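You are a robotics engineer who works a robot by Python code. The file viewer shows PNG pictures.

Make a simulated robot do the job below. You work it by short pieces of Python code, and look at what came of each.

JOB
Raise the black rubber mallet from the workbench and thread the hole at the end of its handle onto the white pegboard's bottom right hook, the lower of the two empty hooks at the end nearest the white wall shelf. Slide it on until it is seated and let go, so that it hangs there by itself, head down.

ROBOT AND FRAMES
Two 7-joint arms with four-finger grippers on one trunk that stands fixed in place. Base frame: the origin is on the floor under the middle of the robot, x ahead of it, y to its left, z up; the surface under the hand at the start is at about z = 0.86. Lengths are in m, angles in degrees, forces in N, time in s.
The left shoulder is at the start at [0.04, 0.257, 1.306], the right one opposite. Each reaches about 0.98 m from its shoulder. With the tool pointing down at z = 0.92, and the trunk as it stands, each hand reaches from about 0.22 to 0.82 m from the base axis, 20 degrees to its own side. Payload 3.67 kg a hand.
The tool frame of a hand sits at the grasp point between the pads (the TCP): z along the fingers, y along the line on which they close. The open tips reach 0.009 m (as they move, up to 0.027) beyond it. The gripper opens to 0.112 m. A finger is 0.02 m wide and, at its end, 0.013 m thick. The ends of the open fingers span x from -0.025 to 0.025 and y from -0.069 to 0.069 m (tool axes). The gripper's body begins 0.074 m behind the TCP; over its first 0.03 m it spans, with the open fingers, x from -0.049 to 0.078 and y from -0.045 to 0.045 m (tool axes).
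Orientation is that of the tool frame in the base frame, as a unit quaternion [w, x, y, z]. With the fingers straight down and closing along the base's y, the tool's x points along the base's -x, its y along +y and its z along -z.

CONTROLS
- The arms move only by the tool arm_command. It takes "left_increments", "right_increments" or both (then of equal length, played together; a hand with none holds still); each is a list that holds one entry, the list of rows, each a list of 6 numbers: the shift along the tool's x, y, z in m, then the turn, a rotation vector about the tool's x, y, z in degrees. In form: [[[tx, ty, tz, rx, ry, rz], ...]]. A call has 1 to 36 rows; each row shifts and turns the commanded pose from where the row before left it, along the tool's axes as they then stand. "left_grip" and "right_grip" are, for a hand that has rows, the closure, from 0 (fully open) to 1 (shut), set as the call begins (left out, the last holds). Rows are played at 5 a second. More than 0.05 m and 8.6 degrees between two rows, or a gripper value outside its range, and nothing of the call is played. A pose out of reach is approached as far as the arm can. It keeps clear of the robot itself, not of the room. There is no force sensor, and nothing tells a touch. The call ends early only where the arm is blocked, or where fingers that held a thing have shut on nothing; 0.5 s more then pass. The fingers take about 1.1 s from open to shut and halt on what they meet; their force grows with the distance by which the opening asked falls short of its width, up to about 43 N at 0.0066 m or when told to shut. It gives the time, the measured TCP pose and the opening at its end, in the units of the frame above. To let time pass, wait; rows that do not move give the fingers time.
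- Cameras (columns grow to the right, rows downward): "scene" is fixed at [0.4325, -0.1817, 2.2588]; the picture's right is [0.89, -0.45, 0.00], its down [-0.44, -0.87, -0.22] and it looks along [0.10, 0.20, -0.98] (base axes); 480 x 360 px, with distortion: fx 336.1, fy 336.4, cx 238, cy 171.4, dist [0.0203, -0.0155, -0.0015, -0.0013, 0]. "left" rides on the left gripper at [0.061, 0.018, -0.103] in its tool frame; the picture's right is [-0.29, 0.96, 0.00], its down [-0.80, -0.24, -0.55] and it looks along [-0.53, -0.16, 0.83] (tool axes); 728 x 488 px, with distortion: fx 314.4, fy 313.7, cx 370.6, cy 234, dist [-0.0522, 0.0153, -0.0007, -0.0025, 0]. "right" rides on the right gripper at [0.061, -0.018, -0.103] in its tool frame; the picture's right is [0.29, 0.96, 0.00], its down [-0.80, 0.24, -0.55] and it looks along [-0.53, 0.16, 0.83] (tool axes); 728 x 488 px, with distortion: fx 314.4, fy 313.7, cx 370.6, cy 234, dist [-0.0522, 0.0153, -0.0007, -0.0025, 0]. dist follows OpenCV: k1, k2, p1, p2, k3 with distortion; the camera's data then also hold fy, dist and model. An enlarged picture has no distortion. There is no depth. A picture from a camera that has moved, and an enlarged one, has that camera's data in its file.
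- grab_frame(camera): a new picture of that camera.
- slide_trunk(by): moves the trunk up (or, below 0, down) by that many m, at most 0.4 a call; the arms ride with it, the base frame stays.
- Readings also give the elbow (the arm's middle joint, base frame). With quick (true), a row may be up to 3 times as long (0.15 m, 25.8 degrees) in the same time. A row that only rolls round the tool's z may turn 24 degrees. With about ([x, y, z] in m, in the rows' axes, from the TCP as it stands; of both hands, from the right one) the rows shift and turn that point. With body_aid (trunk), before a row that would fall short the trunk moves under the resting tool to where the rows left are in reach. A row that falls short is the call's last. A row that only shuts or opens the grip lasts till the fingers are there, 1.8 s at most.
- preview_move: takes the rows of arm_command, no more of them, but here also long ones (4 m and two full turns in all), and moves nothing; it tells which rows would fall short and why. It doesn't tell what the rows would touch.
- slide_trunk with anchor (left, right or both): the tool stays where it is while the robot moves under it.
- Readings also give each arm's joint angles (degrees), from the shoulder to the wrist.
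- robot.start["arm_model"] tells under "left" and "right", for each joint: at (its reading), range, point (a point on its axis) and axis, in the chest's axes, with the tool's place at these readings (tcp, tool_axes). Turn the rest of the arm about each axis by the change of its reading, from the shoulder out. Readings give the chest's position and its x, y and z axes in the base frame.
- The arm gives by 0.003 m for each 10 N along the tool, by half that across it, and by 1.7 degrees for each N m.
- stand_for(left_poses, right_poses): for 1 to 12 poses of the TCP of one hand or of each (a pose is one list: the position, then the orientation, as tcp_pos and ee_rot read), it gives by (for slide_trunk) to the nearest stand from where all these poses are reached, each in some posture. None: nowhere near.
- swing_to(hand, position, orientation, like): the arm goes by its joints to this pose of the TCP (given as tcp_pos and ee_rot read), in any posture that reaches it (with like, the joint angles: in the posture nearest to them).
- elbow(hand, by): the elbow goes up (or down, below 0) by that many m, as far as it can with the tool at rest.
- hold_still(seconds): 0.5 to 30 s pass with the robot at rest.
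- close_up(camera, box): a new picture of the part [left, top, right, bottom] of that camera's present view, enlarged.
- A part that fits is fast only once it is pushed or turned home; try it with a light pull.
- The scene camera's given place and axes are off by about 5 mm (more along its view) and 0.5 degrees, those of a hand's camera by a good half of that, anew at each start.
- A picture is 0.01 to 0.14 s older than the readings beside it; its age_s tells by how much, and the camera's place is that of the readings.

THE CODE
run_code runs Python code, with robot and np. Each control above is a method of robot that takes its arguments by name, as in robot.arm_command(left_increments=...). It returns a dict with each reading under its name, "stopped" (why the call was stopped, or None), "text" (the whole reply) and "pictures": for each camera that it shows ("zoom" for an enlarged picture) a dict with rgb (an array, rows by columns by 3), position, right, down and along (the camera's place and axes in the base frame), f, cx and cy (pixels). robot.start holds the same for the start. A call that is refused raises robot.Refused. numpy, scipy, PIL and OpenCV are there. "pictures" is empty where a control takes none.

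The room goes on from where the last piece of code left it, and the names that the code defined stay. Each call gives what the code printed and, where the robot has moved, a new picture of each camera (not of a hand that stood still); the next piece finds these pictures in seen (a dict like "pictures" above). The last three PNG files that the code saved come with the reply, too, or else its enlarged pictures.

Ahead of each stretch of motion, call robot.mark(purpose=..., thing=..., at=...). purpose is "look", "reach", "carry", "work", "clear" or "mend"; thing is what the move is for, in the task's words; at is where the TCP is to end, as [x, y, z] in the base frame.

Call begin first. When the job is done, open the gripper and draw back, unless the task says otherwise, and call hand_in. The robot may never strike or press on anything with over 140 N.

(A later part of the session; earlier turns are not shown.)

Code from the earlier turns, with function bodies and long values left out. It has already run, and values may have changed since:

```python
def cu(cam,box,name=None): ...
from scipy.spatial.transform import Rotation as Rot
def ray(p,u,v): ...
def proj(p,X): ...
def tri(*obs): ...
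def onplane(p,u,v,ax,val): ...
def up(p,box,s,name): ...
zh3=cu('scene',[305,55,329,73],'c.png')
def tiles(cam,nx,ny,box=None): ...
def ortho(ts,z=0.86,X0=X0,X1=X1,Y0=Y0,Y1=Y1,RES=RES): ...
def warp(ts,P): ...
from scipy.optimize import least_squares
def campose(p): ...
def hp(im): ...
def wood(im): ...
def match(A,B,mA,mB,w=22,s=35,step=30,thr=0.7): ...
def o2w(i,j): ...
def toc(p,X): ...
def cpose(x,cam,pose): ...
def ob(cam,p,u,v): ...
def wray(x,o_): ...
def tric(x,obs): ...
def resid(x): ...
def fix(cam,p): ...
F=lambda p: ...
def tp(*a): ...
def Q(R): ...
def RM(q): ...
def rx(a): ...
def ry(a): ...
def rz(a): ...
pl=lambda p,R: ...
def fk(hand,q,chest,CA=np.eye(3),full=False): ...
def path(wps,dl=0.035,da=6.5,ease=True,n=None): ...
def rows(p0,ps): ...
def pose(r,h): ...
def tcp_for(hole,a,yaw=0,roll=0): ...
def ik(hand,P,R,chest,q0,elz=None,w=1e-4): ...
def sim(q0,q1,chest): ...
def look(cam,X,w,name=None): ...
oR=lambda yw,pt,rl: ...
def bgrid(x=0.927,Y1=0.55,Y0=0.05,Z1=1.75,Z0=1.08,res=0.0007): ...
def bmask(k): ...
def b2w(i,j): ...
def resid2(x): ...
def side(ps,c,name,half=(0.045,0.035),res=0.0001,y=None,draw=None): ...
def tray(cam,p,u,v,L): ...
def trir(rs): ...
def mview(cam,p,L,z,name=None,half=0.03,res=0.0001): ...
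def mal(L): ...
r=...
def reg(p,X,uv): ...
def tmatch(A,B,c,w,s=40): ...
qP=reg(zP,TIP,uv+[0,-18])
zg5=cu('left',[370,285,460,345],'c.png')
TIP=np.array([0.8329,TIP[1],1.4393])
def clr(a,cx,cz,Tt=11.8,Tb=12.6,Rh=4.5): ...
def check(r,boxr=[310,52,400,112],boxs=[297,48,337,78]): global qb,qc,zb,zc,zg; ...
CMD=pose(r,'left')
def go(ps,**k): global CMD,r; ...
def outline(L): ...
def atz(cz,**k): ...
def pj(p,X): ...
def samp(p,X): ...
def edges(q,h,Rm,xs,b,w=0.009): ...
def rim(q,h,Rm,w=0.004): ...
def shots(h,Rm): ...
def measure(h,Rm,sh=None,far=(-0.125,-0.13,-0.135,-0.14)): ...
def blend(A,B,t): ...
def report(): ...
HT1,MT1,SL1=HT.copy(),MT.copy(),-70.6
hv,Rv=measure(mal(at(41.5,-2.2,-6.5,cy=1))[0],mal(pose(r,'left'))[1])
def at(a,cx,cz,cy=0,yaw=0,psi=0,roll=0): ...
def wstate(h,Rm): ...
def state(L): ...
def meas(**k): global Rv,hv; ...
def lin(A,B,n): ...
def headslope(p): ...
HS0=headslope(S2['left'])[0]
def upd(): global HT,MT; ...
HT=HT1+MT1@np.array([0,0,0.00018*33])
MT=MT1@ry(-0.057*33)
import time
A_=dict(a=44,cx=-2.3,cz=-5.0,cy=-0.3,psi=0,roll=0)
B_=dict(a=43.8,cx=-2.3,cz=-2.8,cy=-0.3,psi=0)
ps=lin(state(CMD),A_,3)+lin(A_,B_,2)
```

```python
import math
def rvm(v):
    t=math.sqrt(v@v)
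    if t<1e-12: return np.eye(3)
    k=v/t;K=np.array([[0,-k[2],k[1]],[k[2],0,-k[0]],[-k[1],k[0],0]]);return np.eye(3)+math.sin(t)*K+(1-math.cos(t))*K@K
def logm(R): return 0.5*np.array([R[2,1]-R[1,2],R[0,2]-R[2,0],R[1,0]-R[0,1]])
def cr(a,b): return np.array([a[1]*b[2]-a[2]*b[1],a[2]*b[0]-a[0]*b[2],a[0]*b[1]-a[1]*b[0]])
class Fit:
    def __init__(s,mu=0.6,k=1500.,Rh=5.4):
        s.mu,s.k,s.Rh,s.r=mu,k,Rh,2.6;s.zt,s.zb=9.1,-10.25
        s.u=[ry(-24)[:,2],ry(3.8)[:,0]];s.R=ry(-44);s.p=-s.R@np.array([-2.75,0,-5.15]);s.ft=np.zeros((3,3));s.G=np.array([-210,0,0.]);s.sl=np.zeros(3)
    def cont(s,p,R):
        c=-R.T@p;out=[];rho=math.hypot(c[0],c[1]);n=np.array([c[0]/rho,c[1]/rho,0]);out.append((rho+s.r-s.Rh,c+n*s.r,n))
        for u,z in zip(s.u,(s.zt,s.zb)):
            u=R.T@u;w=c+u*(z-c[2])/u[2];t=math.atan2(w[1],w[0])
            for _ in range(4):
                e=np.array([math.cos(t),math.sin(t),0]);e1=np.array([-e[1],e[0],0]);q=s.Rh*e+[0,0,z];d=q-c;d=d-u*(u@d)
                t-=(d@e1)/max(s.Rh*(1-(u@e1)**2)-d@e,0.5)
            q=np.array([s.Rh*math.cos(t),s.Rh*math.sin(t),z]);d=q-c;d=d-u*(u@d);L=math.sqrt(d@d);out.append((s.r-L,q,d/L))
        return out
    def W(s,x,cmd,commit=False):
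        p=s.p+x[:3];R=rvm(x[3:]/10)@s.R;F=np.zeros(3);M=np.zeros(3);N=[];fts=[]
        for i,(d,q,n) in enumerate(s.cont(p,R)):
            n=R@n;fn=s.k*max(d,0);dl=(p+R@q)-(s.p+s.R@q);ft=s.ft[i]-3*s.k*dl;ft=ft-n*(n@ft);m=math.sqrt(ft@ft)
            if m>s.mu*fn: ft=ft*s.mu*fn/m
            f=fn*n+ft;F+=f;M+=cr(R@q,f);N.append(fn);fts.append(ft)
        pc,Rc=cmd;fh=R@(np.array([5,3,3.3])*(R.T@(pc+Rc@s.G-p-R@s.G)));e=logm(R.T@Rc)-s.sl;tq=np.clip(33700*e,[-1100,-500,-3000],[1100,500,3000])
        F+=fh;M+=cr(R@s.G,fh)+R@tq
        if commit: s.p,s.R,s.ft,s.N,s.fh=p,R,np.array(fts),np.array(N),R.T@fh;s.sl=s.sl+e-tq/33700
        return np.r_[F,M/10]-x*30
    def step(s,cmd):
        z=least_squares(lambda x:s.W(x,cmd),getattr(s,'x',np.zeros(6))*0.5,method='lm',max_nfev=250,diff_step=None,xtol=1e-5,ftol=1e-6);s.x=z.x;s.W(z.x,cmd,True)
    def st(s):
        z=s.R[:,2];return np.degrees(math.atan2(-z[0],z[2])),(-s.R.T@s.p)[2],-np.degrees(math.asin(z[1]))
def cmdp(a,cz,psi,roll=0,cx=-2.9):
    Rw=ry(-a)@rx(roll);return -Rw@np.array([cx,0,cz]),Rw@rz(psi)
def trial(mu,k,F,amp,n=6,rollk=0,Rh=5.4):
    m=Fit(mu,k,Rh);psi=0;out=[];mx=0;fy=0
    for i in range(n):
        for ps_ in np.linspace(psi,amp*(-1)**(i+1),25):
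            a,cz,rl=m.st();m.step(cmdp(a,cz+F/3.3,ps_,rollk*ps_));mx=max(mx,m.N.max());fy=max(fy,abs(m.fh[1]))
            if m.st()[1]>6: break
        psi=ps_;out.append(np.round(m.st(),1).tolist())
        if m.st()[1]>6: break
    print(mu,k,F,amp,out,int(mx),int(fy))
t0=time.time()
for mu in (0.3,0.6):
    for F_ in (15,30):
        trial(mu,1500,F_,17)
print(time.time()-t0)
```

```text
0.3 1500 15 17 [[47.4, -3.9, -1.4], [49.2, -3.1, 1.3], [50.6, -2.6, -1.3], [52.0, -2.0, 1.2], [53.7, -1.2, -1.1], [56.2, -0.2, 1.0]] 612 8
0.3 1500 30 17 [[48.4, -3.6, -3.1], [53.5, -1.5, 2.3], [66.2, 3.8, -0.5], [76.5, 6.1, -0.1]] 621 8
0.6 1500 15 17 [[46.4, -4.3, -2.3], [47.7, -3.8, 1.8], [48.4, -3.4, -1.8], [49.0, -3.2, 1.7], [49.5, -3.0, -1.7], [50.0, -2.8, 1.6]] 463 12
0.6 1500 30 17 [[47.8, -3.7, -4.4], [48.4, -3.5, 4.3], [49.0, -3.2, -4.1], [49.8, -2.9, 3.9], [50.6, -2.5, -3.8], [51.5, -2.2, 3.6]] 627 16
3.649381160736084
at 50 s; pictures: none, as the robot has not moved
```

```python
for rk in (-0.3,-0.15,0.15,0.3): print('rollk',rk,end=' ');trial(0.6,1500,25,17,rollk=rk)
for amp in (6,10,22): trial(0.6,1500,25,amp)
trial(0.6,1500,45,12);trial(1.0,600,25,17);trial(0.45,1500,25,17);trial(0.45,3000,25,17)
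```

```text
rollk -0.3 0.6 1500 25 17 [[46.8, -4.1, -0.5], [48.1, -3.6, 0.4], [49.2, -3.1, -0.2], [50.2, -2.7, 0.2], [51.2, -2.3, -0.1], [52.4, -1.8, 0.0]] 604 16
rollk -0.15 0.6 1500 25 17 [[47.0, -4.1, -2.3], [48.1, -3.6, 2.0], [49.1, -3.2, -1.8], [50.1, -2.7, 1.6], [51.2, -2.3, -1.5], [52.4, -1.8, 1.4]] 601 16
rollk 0.15 0.6 1500 25 17 [[46.6, -4.2, -5.5], [46.8, -4.1, 5.6], [47.2, -3.9, -5.5], [47.5, -3.8, 5.4], [47.8, -3.7, -5.3], [48.2, -3.5, 5.2]] 463 13
rollk 0.3 0.6 1500 25 17 [[47.5, -3.9, -6.4], [47.3, -3.9, 6.7], [47.4, -3.9, -6.6], [47.4, -3.9, 6.6], [47.4, -3.9, -6.6], [47.4, -3.8, 6.6]] 505 14
0.6 1500 25 6 [[48.0, -3.8, -3.3], [48.1, -3.8, 3.9], [48.2, -3.8, -3.8], [48.1, -3.8, 4.0], [48.2, -3.8, -3.8], [48.2, -3.8, 4.1]] 412 10
0.6 1500 25 10 [[47.7, -3.9, -4.2], [47.8, -3.8, 4.2], [47.9, -3.8, -4.2], [48.0, -3.7, 4.1], [48.1, -3.7, -4.1], [48.2, -3.6, 4.1]] 437 11
0.6 1500 25 22 [[46.5, -4.2, -3.8], [47.7, -3.7, 3.4], [49.1, -3.1, -3.1], [50.5, -2.6, 2.8], [52.0, -2.0, -2.6], [53.7, -1.2, 2.4]] 636 17
0.6 1500 45 12 [[50.9, -2.7, -5.5], [51.0, -2.6, 5.8], [51.2, -2.5, -5.7], [51.4, -2.5, 5.7], [51.6, -2.4, -5.6], [51.9, -2.3, 5.6]] 767 20
1.0 600 25 17 [[48.5, -3.4, -4.9], [48.3, -3.4, 5.6], [48.5, -3.3, -5.5], [48.5, -3.3, 5.6], [48.7, -3.3, -5.5], [48.7, -3.2, 5.5]] 363 13
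0.45 1500 25 17 [[47.3, -4.0, -3.5], [49.6, -3.0, 2.8], [51.5, -2.2, -2.5], [53.7, -1.3, 2.3], [56.4, -0.2, -2.1], [60.9, 1.7, 2.0]] 634 12
0.45 3000 25 17 [[46.4, -4.3, -3.1], [47.6, -3.8, 2.6], [48.2, -3.5, -2.4], [48.7, -3.3, 2.3], [49.2, -3.1, -2.2], [49.6, -3.0, 2.1]] 883 18
at 50 s; pictures: none, as the robot has not moved
```

```python
def anchor():
    global HT,MT
    L=pose(r,'left');HT=L[1].T@(hv-L[0]);MT=L[1].T@Rv
def stroke(psi,lead=6.0,da=1.0,n=None,rk=-0.2,**k):
    anchor();w=wstate(hv,Rv);A_=state(CMD)
    B_=dict(a=w['a']+da-0.3,cx=-3.0,cz=w['cz']+da*0.42+lead,cy=-0.2,psi=psi,roll=rk*psi)
    n=n or int(abs(psi-A_['psi'])/3)+3
    ps=lin(A_,B_,n)
    pv=robot.preview_move(left_increments=[rows(CMD,ps)])['text']
    if not pv.startswith('every'): print(pv);return
    robot.mark(purpose='work',thing="mallet handle's hole round the hook's bend",at=ps[-1][0].tolist())
    go(ps);meas(**k)
stroke(-18,lead=5.5,da=2.2)
```

```text
in-hand pitch 0.5 yaw 0.2 roll -3.8 cmd now {'a': 47.3, 'cx': -2.54, 'cz': -3.56, 'cy': 1.07, 'psi': -18.1, 'roll': 0.6}
VIS a 46.1 cx -2.4 cz -4.8 cy -1.2 tip [ 4.4  0.7 13.5] clr -2.0 thick [26.  18.1] reg [4.2 1.4]
WIRE {'a': 45.9, 'cx': -2.61, 'cz': -4.85, 'cy': -0.47, 'psi': -17.4, 'roll': -0.6}
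defl mm (mallet axes) [-0.5 -2.   2.7] deg [-1.6  0.   0.7] chest [0.0049, 0.0013, 0.9347] -0.0044 None 0.0229 [147.5, 35.8, -109.3, 74.5, -85.7, 63.0, -159.3]
in hand: dH [ 0.1  1.5 -1.5] drot [-0.  1. -0.] slip px [5.2 8.1]
at 52 s; pictures: scene, left, a.png, b.png, c.png
```

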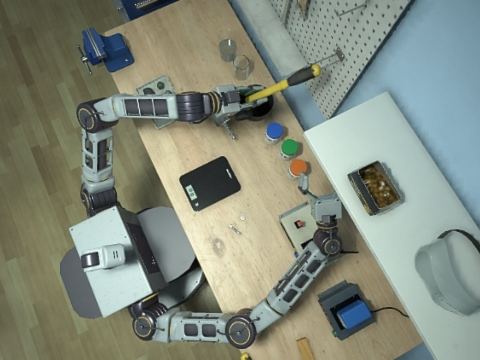

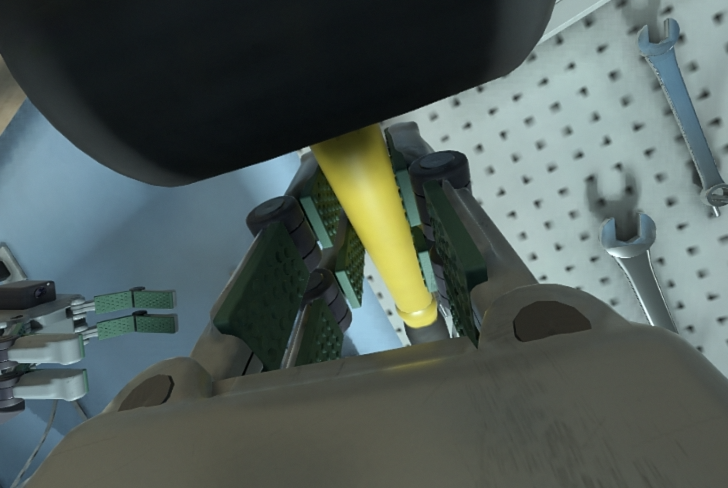

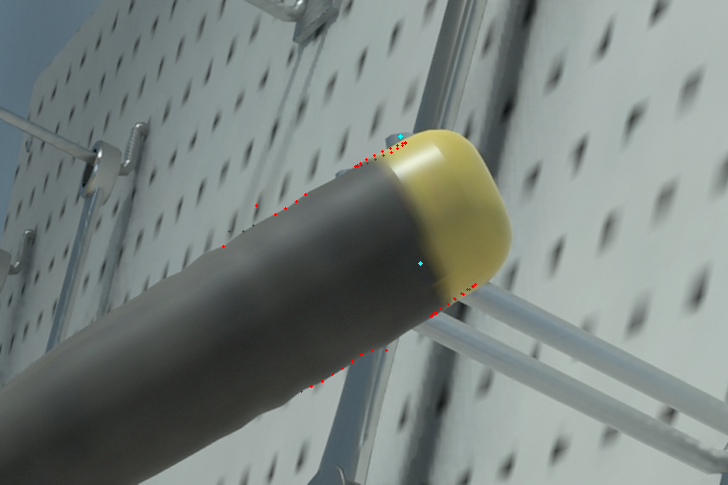

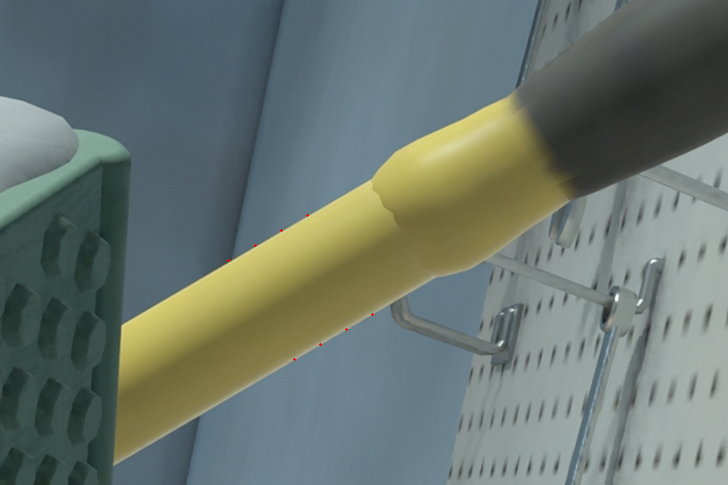

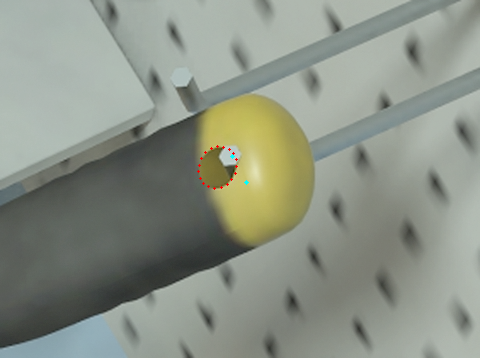

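```python
stroke(20,lead=7,da=1.5,rk=-0.12)
```

```text
in-hand pitch 1.8 yaw -0.3 roll -0.8 cmd now {'a': 48.3, 'cx': -4.34, 'cz': -2.99, 'cy': 2.74, 'psi': 19.5, 'roll': 1.3}
VIS a 47.5 cx -2.7 cz -4.0 cy 0.1 tip [ 4.4 -1.6 14.2] clr -1.8 thick [26.2 18. ] reg [1.9 0.5]
WIRE {'a': 46.7, 'cx': -2.58, 'cz': -4.01, 'cy': -0.78, 'psi': 19.8, 'roll': 2.3}
defl mm (mallet axes) [-0.3  0.5  2.3] deg [ 1.5 -0.3  0.2] chest [0.005, 0.001, 0.9346] -0.0044 None 0.0229 [148.1, 13.4, -113.2, 63.2, -89.1, 70.9, -109.7]
in hand: dH [-0.2  2.2 -2.3] drot [0.  1.4 0. ] slip px [-0.5 31.8]
at 55 s; pictures: scene, left, a.png, b.png, c.png
```

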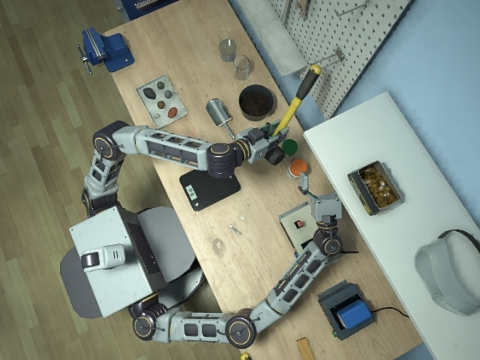

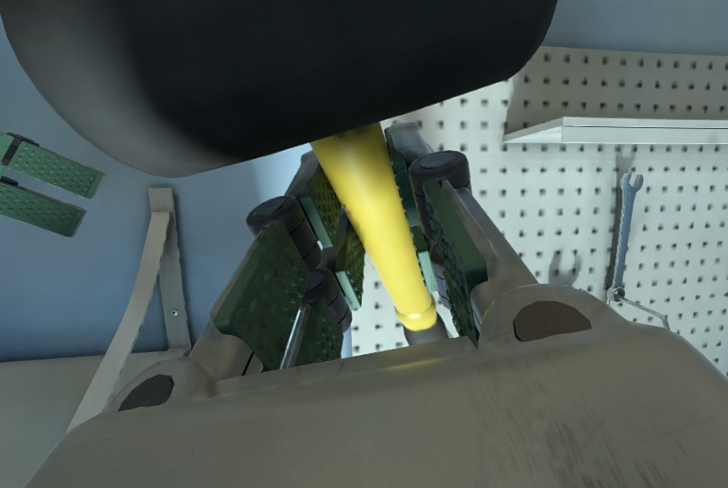

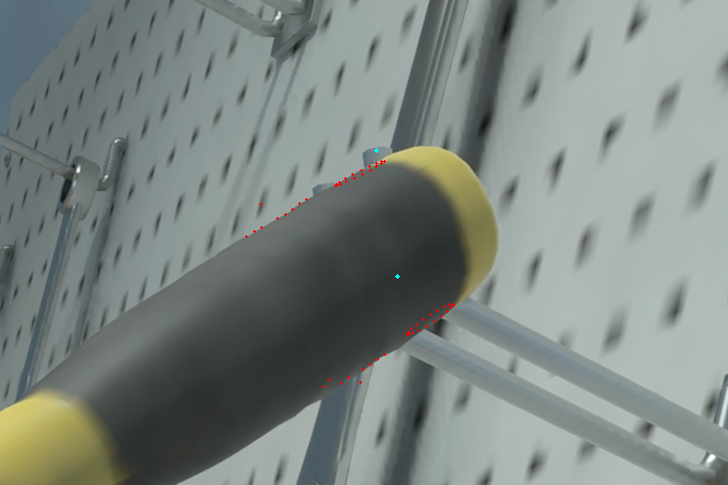

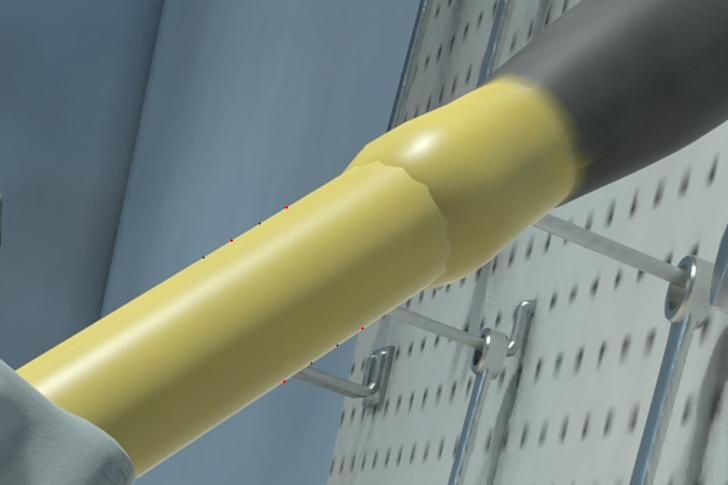

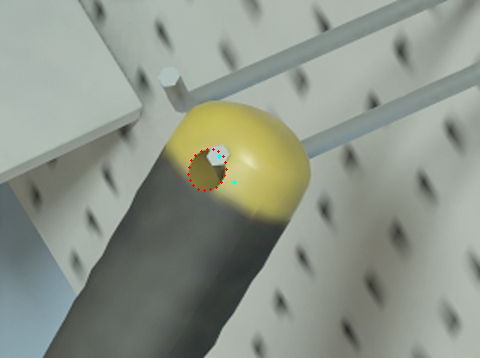

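```python
def rebase():
    global HT1,MT1
    L=pose(r,'left');HT1=HT1+L[1].T@(hv-L[0])-HT;MT1=MT1@ry(np.degrees(Rot.from_matrix(MT.T@L[1].T@Rv).as_rotvec())[1])
    h=L[1].T@(hv-L[0]);x=L[1].T@Rv[:,0];print('handle depth in pads (tool z at x=0) %.1f mm, lean %.1f'%((h[2]-h[0]*x[2]/x[0])*1000,np.degrees(np.arcsin(x[2]))))
rebase()
stroke(-18,lead=7,da=1.7,rk=-0.1);rebase()
```

```text
handle depth in pads (tool z at x=0) 12.1 mm, lean 18.1
in-hand pitch 2.5 yaw 0.3 roll -2.0 cmd now {'a': 48.4, 'cx': -4.24, 'cz': 1.56, 'cy': -1.97, 'psi': -17.4, 'roll': 0.4}
VIS a 48.3 cx -2.4 cz -3.6 cy -1.5 tip [ 5.1  0.4 14.5] clr -2.2 thick [25.7 18. ] reg [3.7 2.7]
WIRE {'a': 48.1, 'cx': -2.7, 'cz': -3.61, 'cy': -0.8, 'psi': -16.6, 'roll': -0.8}
defl mm (mallet axes) [ 0.5 -2.4  5.1] deg [-1.3 -0.2  0.8] chest [0.0045, 0.001, 0.9351] -0.0039 None 0.0229 [147.1, 36.3, -110.0, 74.9, -84.9, 60.8, -158.6]
in hand: dH [-1.7 -1.8 -0.7] drot [-0.   0.1  0. ] slip px [15.  43.7]
handle depth in pads (tool z at x=0) 12.8 mm, lean 17.5
at 59 s; pictures: scene, left, a.png, b.png, c.png
```

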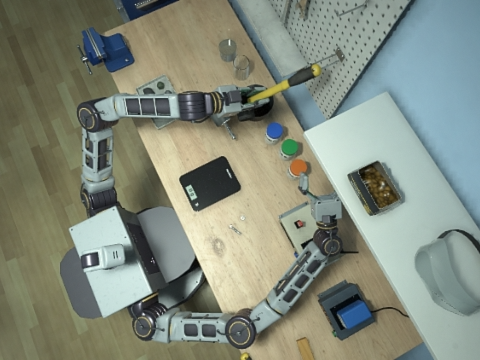

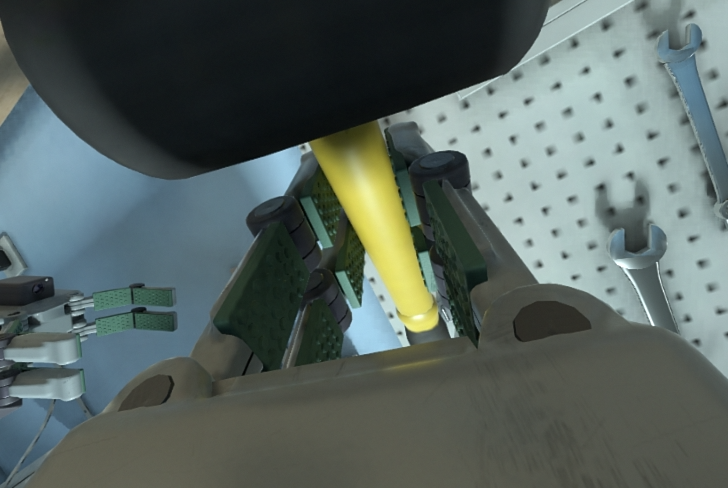

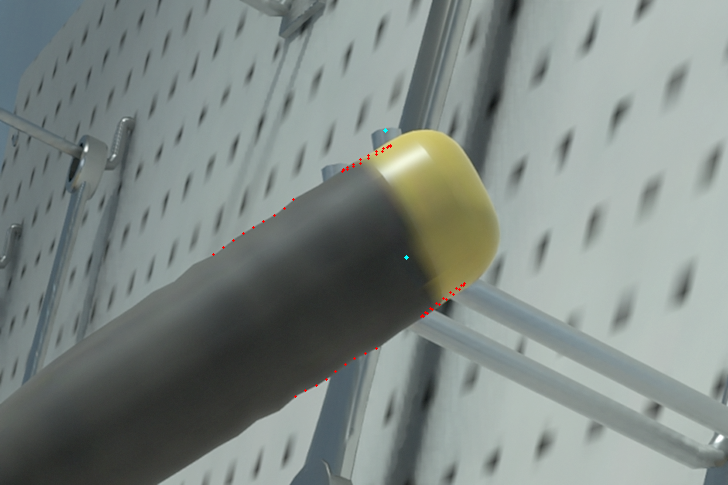

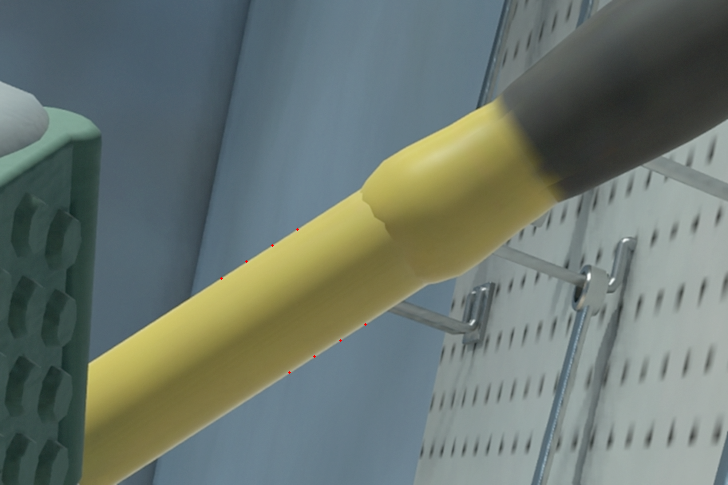

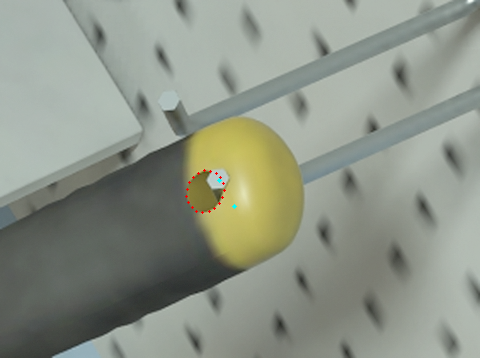

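```python
stroke(21,lead=7,da=1.5,rk=-0.1);rebase()
stroke(-18,lead=7,da=1.5,rk=-0.1);rebase()
```

```text
in-hand pitch 4.0 yaw -0.4 roll -0.1 cmd now {'a': 50.0, 'cx': -4.43, 'cz': -0.65, 'cy': 1.89, 'psi': 20.3, 'roll': 0.2}
VIS a 49.6 cx -2.7 cz -3.0 cy 0.3 tip [ 5. -2. 15.] clr -2.0 thick [26.3 18.1] reg [5.9 4.6]
WIRE {'a': 49.1, 'cx': -2.64, 'cz': -2.97, 'cy': -0.65, 'psi': 19.8, 'roll': 1.5}
defl mm (mallet axes) [-1.4  3.5  1.2] deg [ 1.6  0.2 -0.6] chest [0.0045, 0.0013, 0.9351] -0.0039 None 0.0229 [147.1, 14.7, -112.6, 64.6, -90.3, 68.8, -108.5]
in hand: dH [0.6 1.2 1.5] drot [-0.   0.3  0. ] slip px [ 5.2 70.2]
handle depth in pads (tool z at x=0) 10.8 mm, lean 16.3
in-hand pitch 5.0 yaw 0.4 roll -1.2 cmd now {'a': 50.9, 'cx': -4.28, 'cz': 1.52, 'cy': -2.45, 'psi': -17.3, 'roll': 0.4}
VIS a 50.6 cx -2.3 cz -2.8 cy -1.5 tip [ 5.8  0.6 14.9] clr -2.5 thick [25.7 18.1] reg [4.2 5.2]
WIRE {'a': 50.3, 'cx': -2.68, 'cz': -2.83, 'cy': -0.77, 'psi': -16.6, 'roll': -0.8}
defl mm (mallet axes) [ 0.  -3.9  4.7] deg [-1.4  0.   0.7] chest [0.0034, -0.0011, 0.9356] -0.0034 None 0.0229 [146.2, 36.1, -110.0, 74.7, -85.6, 60.1, -158.2]
in hand: dH [-1.1 -0.6 -0.4] drot [-0.   0.2  0. ] slip px [24.5 87.8]
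handle depth in pads (tool z at x=0) 11.1 mm, lean 15.4
at 66 s; pictures: scene, left, a.png, b.png, c.png
```

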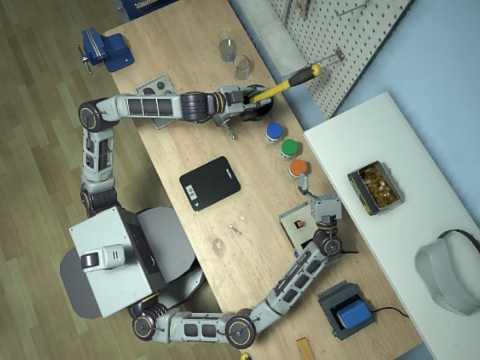

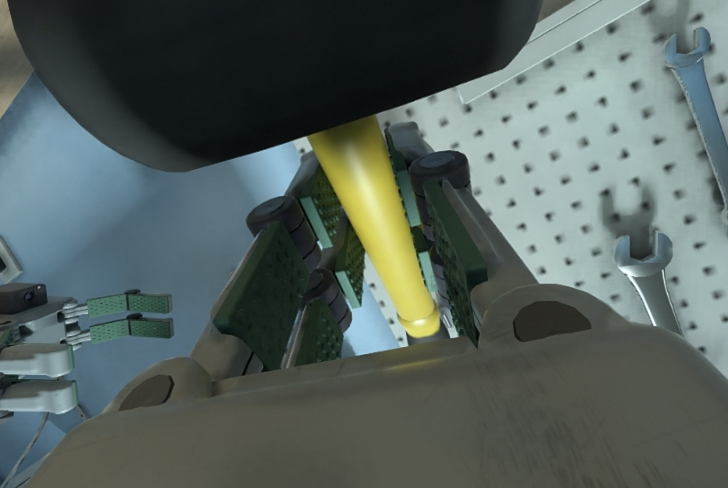

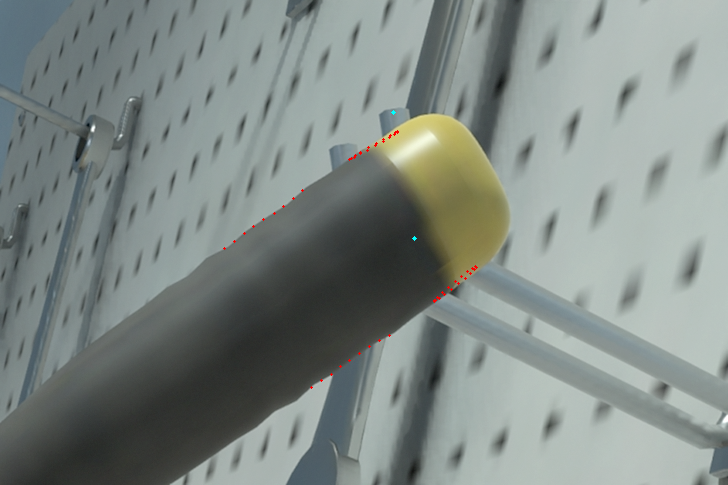

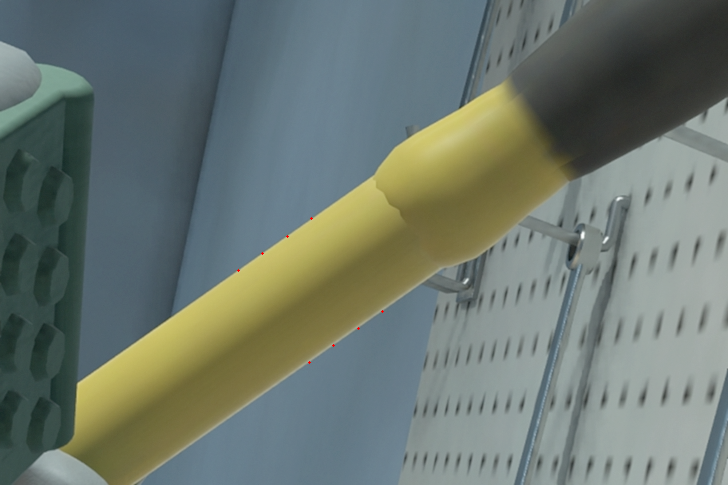

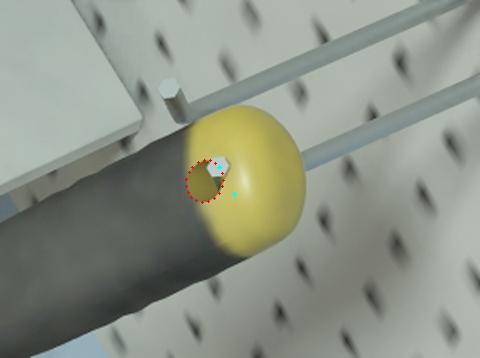

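```python
zgR=cu('left',[370,285,460,345]);OFF=tmatch(zg5['rgb'],zgR['rgb'],(370,290),80,110)[0]-[370,290];zgR=cu('left',[372,292,462,352])
def slip(): return tmatch(zgR['rgb'],cu('left',[372,292,462,352])['rgb'],(375,310),70,95)[0]-[375,310]+OFF
def upd():
    global HT,MT
    du,dv=slip();d=dv-SL1
    yaw=(du-0.19*dv)*0.03
    c,e=headslope(robot.grab_frame(camera='left')['pictures']['left']);b=c[2]
    roll=(np.degrees((c[1]-HS0[1])*0.085)+np.cos(b)*yaw)/np.sin(b)
    HT=HT1+MT1@np.array([0,np.radians(yaw)*0.2,0.00018*d]);MT=MT1@ry(-0.057*d)@rz(yaw)@rx(roll);print('in-hand pitch %.1f yaw %.1f roll %.1f'%(0.057*dv,yaw,roll),'cmd now',state(CMD))
def report():
    L=pose(r,'left')
    print('defl mm',np.round(Rv.T@(L[0]-CMD[0])*1000,1),'deg',np.round(Rv.T@np.degrees(Rot.from_matrix(L[1]@CMD[1].T).as_rotvec()),1),'chest',r['chest axes'][0][2],r['stopped'],r['left_gripper_width'],r['left_joint angles'])
    print('in hand: dH',np.round(MT.T@(L[1].T@(hv-L[0])-HT)*1000,1),'drot',np.round(np.degrees(Rot.from_matrix(MT.T@L[1].T@Rv).as_rotvec()),1))
stroke(21,lead=4.5,da=2.4,rk=-0.1);rebase()
stroke(-18,lead=4.5,da=2.4,rk=-0.1);rebase()
```

```text
in-hand pitch 6.3 yaw -0.4 roll 0.6 cmd now {'a': 53.0, 'cx': -4.73, 'cz': -1.42, 'cy': 2.18, 'psi': 20.2, 'roll': 0.1}
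VIS a 51.9 cx -2.6 cz -2.0 cy 0.2 tip [ 5.8 -2.3 15.6] clr -2.3 thick [26.5 18. ] reg [10.8 -0.9]
WIRE {'a': 51.4, 'cx': -2.47, 'cz': -1.98, 'cy': -0.69, 'psi': 19.4, 'roll': 1.4}
defl mm [-0.5  5.4  4. ] deg [ 1.8  0.5 -0.8] chest -0.0039 None 0.0229 [146.4, 15.9, -112.4, 66.1, -91.6, 66.5, -107.6]
in hand: dH [-0.6  0.7 -2. ] drot [-0.   0.6 -0. ]
handle depth in pads (tool z at x=0) 11.6 mm, lean 14.7
in-hand pitch 6.7 yaw 0.3 roll -0.3 cmd now {'a': 53.6, 'cx': -4.33, 'cz': 2.45, 'cy': -2.7, 'psi': -17.2, 'roll': 0.9}
VIS a 53.2 cx -2.3 cz -1.7 cy -1.4 tip [ 6.6  1.  15.6] clr -2.6 thick [25.9 18.1] reg [0.1 6.4]
WIRE {'a': 53.0, 'cx': -2.64, 'cz': -1.69, 'cy': -0.74, 'psi': -15.8, 'roll': -0.4}
defl mm [ 0.6 -6.5  3.4] deg [-1.4  0.4  1.4] chest -0.0036 None 0.0229 [145.7, 36.4, -110.5, 75.7, -87.2, 58.2, -156.2]
in hand: dH [-1.7 -0.7  2.1] drot [ 0.  -0.3  0. ]
handle depth in pads (tool z at x=0) 10.7 mm, lean 14.1
at 72 s; pictures: scene, left, a.png, b.png, c.png
```

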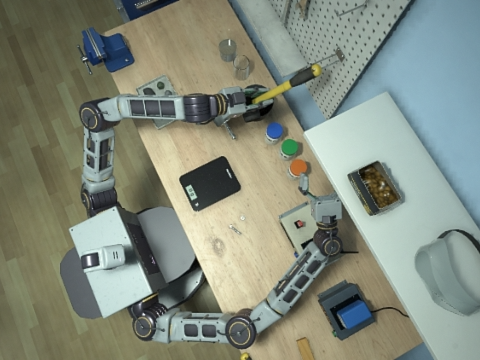

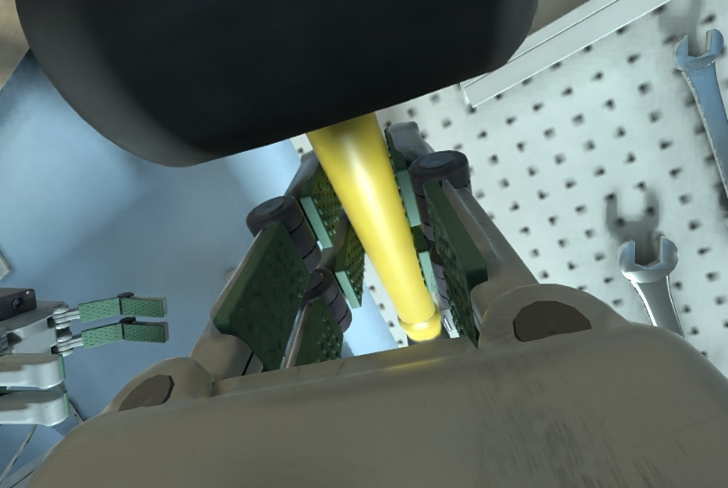

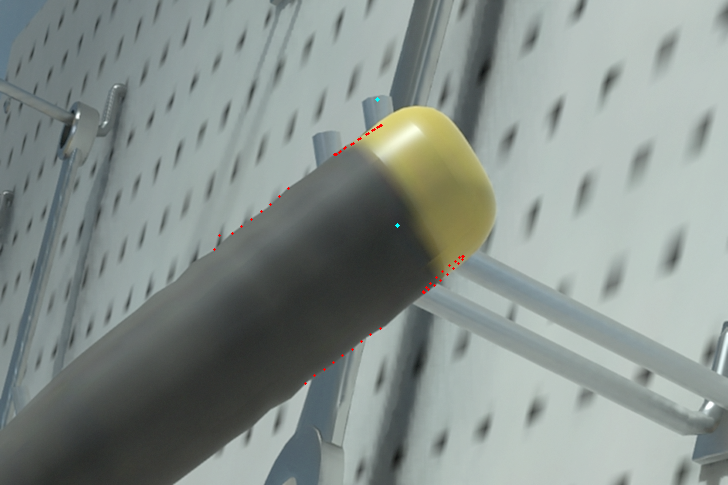

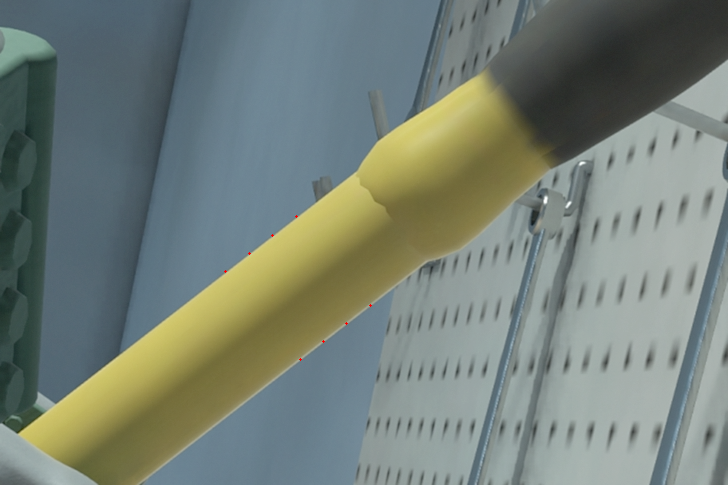

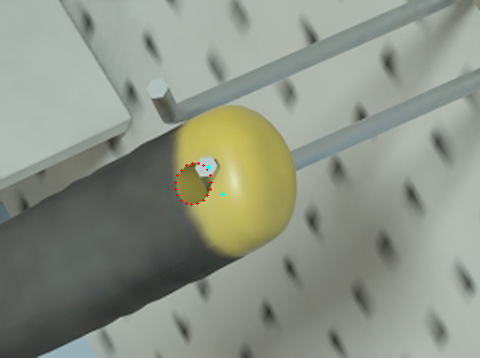

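```python
def headroll():
    c,e=headslope(robot.grab_frame(camera='left')['pictures']['left']);return np.degrees((c[1]-HS0[1])*0.085)/np.sin(c[2])
upd();rebase();anchor();HRl=headroll();print(HRl)
def upd():
    global MT,HRl
    h=headroll();MT=MT@rx(0.65*(h-HRl));HRl=h;print('head roll %.1f'%h,'cmd',state(CMD))
def rebase():
    L=pose(r,'left');h=L[1].T@(hv-L[0]);x=L[1].T@Rv[:,0];print('handle depth in pads %.1f mm, lean %.1f, reach %.1f'%((h[2]-h[0]*x[2]/x[0])*1000,np.degrees(np.arcsin(x[2])),h@x*1000))
stroke(21,lead=3.5,da=3.0,rk=-0.1);rebase()
stroke(-19,lead=3.5,da=3.2,rk=-0.1);rebase()
```

```text
in-hand pitch 6.7 yaw 0.3 roll -0.3 cmd now {'a': 53.9, 'cx': -2.34, 'cz': 0.29, 'cy': -2.58, 'psi': -17.2, 'roll': 0.8}
handle depth in pads (tool z at x=0) 10.7 mm, lean 14.1
-0.8372121944596533
head roll 1.8 cmd {'a': 55.1, 'cx': -3.03, 'cz': 3.04, 'cy': -0.11, 'psi': 21.0, 'roll': -0.5}
VIS a 55.0 cx -2.8 cz -0.8 cy 0.1 tip [ 6.5 -2.8 16.3] clr -2.4 thick [26.9 18.2] reg [13.2  3.1]
WIRE {'a': 54.5, 'cx': -2.64, 'cz': -0.83, 'cy': -0.83, 'psi': 20.1, 'roll': 1.5}
defl mm [0.2 5.7 4.5] deg [ 2.1  0.3 -0.9] chest -0.0034 None 0.0229 [145.9, 17.0, -113.4, 68.3, -93.9, 63.0, -105.1]
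in hand: dH [-0.3 -2.   0.3] drot [-0.  -0.4  0. ]
handle depth in pads 12.0 mm, lean 13.7, reach 206.2
head roll -0.4 cmd {'a': 56.9, 'cx': -3.03, 'cz': 3.98, 'cy': -0.3, 'psi': -19.0, 'roll': 0.5}
VIS a 57.0 cx -2.3 cz -0.2 cy -1.4 tip [ 7.6  1.5 16.5] clr -2.7 thick [26.4 18.2] reg [-5.1  8.5]
WIRE {'a': 56.8, 'cx': -2.65, 'cz': -0.15, 'cy': -0.66, 'psi': -17.2, 'roll': -0.6}
defl mm [-1.2 -8.2  3.2] deg [-1.   0.6  1.8] chest -0.0039 None 0.0232 [145.2, 37.2, -112.1, 76.8, -89.0, 54.1, -156.5]
in hand: dH [0.7 2.  2.9] drot [ 0.  -0.8 -0. ]
handle depth in pads 11.8 mm, lean 12.9, reach 206.8
at 80 s; pictures: scene, left, a.png, b.png, c.png
```

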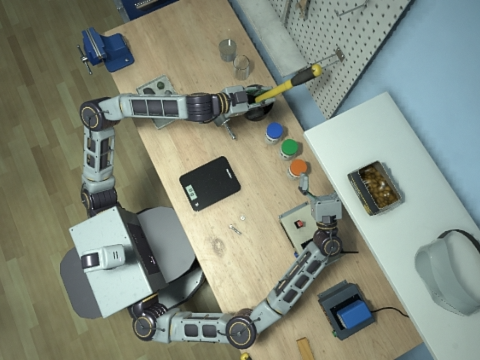

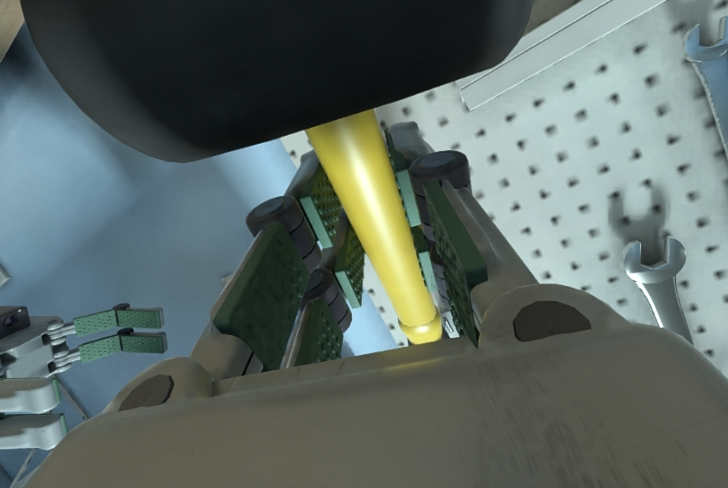

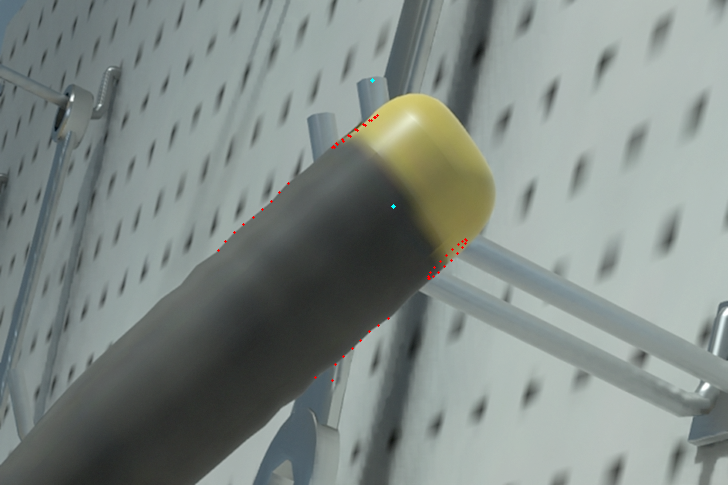

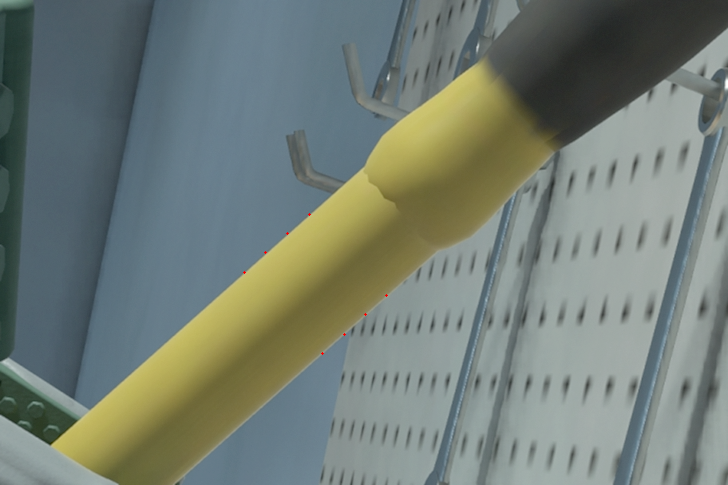

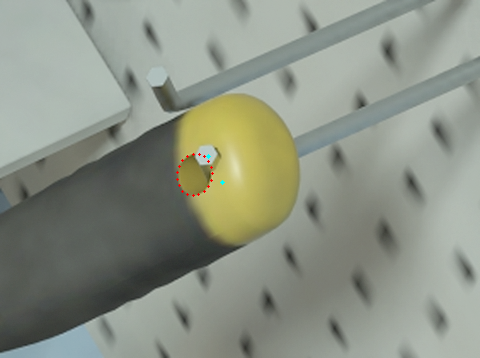

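```python
stroke(20,lead=3.0,da=4.8,rk=-0.06);rebase()
```

```text
head roll 1.7 cmd {'a': 60.8, 'cx': -3.04, 'cz': 4.84, 'cy': -0.09, 'psi': 20.0, 'roll': 0.1}
VIS a 60.5 cx -2.5 cz 1.2 cy 0.0 tip [ 8.3 -3.1 17.3] clr -2.7 thick [27.6 18.8] reg [8.9 4.6]
WIRE {'a': 59.8, 'cx': -2.4, 'cz': 1.21, 'cy': -0.81, 'psi': 18.8, 'roll': 2.0}
defl mm [1.  5.6 4.4] deg [ 2.2  0.3 -1.2] chest -0.0032 None 0.0226 [144.4, 18.7, -114.3, 71.9, -101.5, 59.0, -100.6]
in hand: dH [-1.4 -0.7  0.2] drot [-0.  0.  0.]
handle depth in pads 11.5 mm, lean 12.9, reach 205.4
at 83 s; pictures: scene, right, left, a.png, b.png, c.png
```

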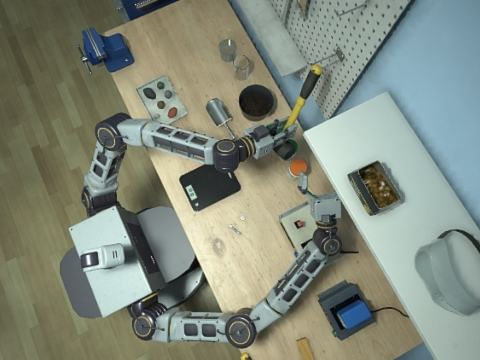

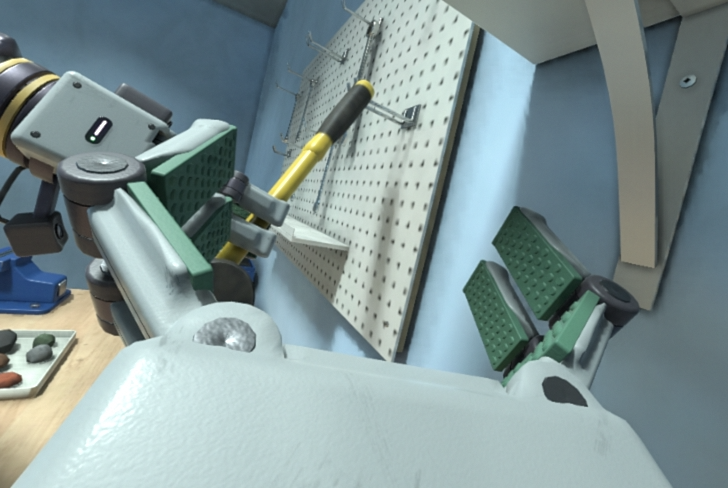

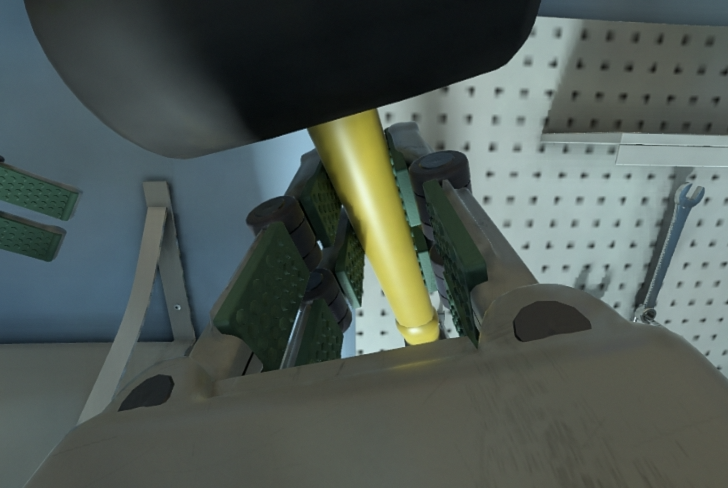

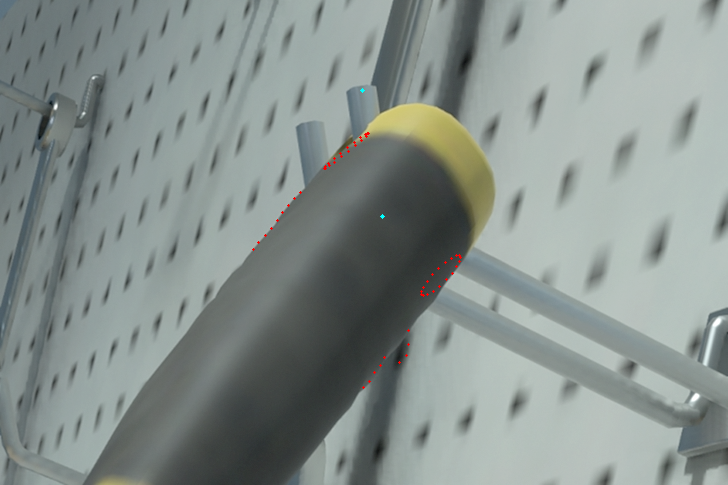

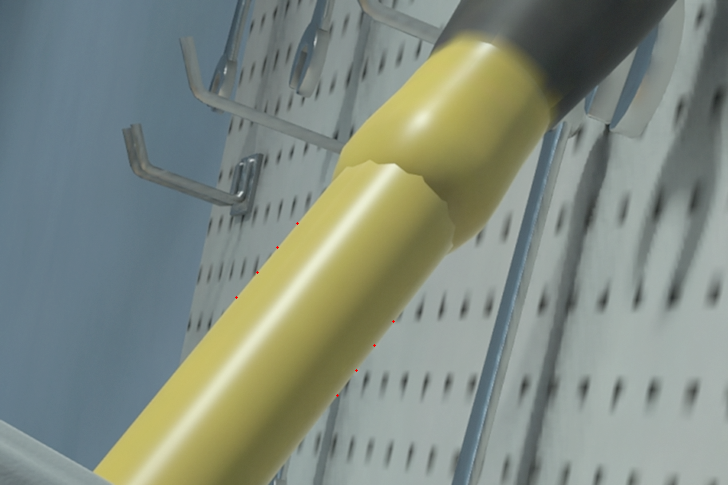

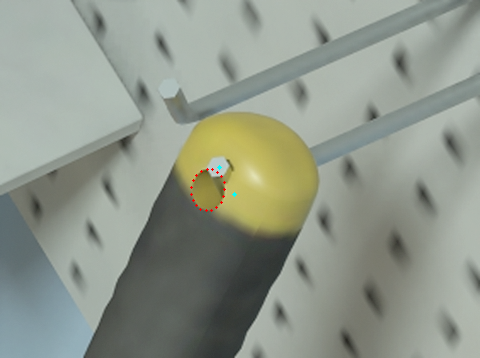

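```python
stroke(-16,lead=3.0,da=6.3,rk=-0.06);rebase()
```

```text
head roll -0.5 cmd {'a': 65.4, 'cx': -3.05, 'cz': 6.83, 'cy': -0.36, 'psi': -16.0, 'roll': -0.4}
VIS a 65.5 cx -2.0 cz 2.8 cy -1.2 tip [10.3  1.8 17.8] clr -3.0 thick [26.7 18.2] reg [-1.8  3.8]
WIRE {'a': 65.1, 'cx': -2.27, 'cz': 2.8, 'cy': -0.6, 'psi': -15.2, 'roll': -1.3}
defl mm [-1.4 -4.6  3.1] deg [-0.9  1.   0.8] chest -0.0042 None 0.0226 [145.5, 37.0, -118.2, 80.7, -98.8, 43.2, -144.7]
in hand: dH [0.7 1.9 4.3] drot [-0.  -0.9 -0. ]
handle depth in pads 10.4 mm, lean 12.0, reach 205.9
at 87 s; pictures: scene, left, a.png, b.png, c.png
```

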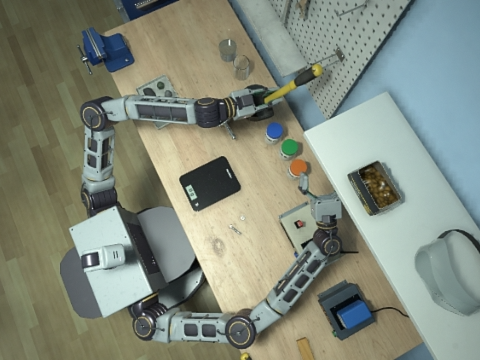

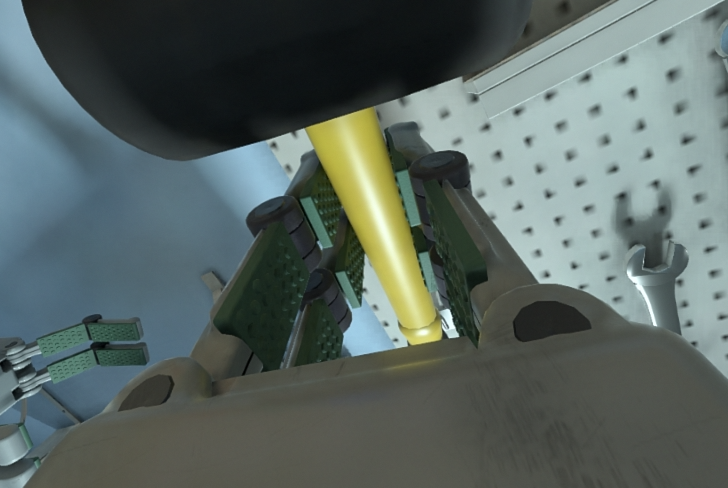

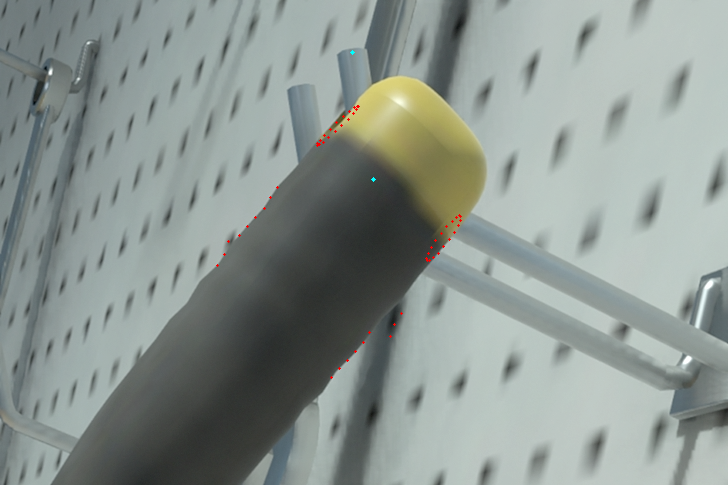

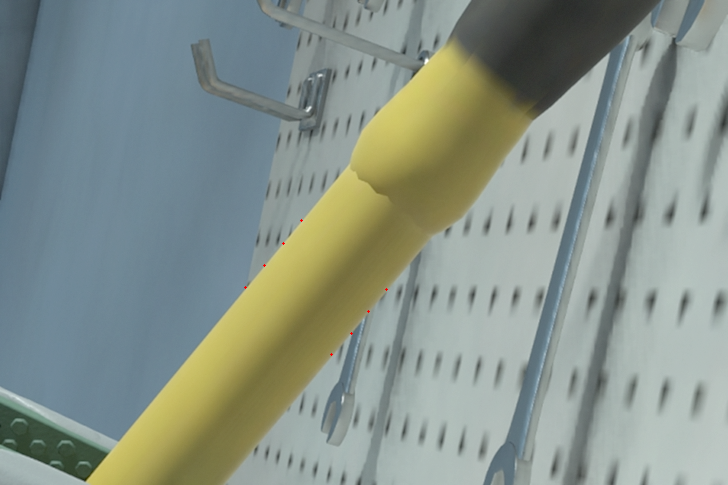

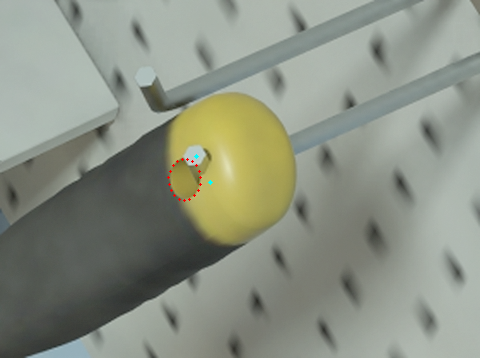

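```python
anchor();A_=state(CMD);print(A_)
B_=dict(a=72,cx=-2.2,cz=7.5,cy=-0.3,psi=0,roll=0)
ps=lin(A_,B_,8)
pv=robot.preview_move(left_increments=[rows(CMD,ps)])['text'];print(pv)
if pv.startswith('every'):
    robot.mark(purpose='work',thing="mallet handle's hole round the hook's bend",at=ps[-1][0].tolist())
    go(ps);meas();rebase()
```

```text
{'a': 66.3, 'cx': -4.21, 'cz': 2.57, 'cy': -2.01, 'psi': -16.0, 'roll': -0.6}
every row is in reach
head roll 0.2 cmd {'a': 72.0, 'cx': -2.2, 'cz': 7.5, 'cy': -0.24, 'psi': 0.0, 'roll': 0.5}
VIS a 71.4 cx -1.8 cz 4.8 cy -1.1 tip [12.5 -0.7 18.4] clr -2.9 thick [28.1 19.4] reg [6.2 6.3]
WIRE {'a': 71.4, 'cx': -1.75, 'cz': 4.81, 'cy': -1.07, 'psi': 0.2, 'roll': 1.6}
defl mm [1.1 3.4 4.9] deg [ 1.2 -0.1  0.2] chest -0.0034 None 0.0226 [143.1, 29.7, -120.0, 82.5, -120.0, 44.7, -107.0]
in hand: dH [-1.7 -3.3 -2.6] drot [-0.   0.7 -0. ]
handle depth in pads 10.5 mm, lean 12.7, reach 204.4
at 89 s; pictures: scene, left, a.png, b.png, c.png
```

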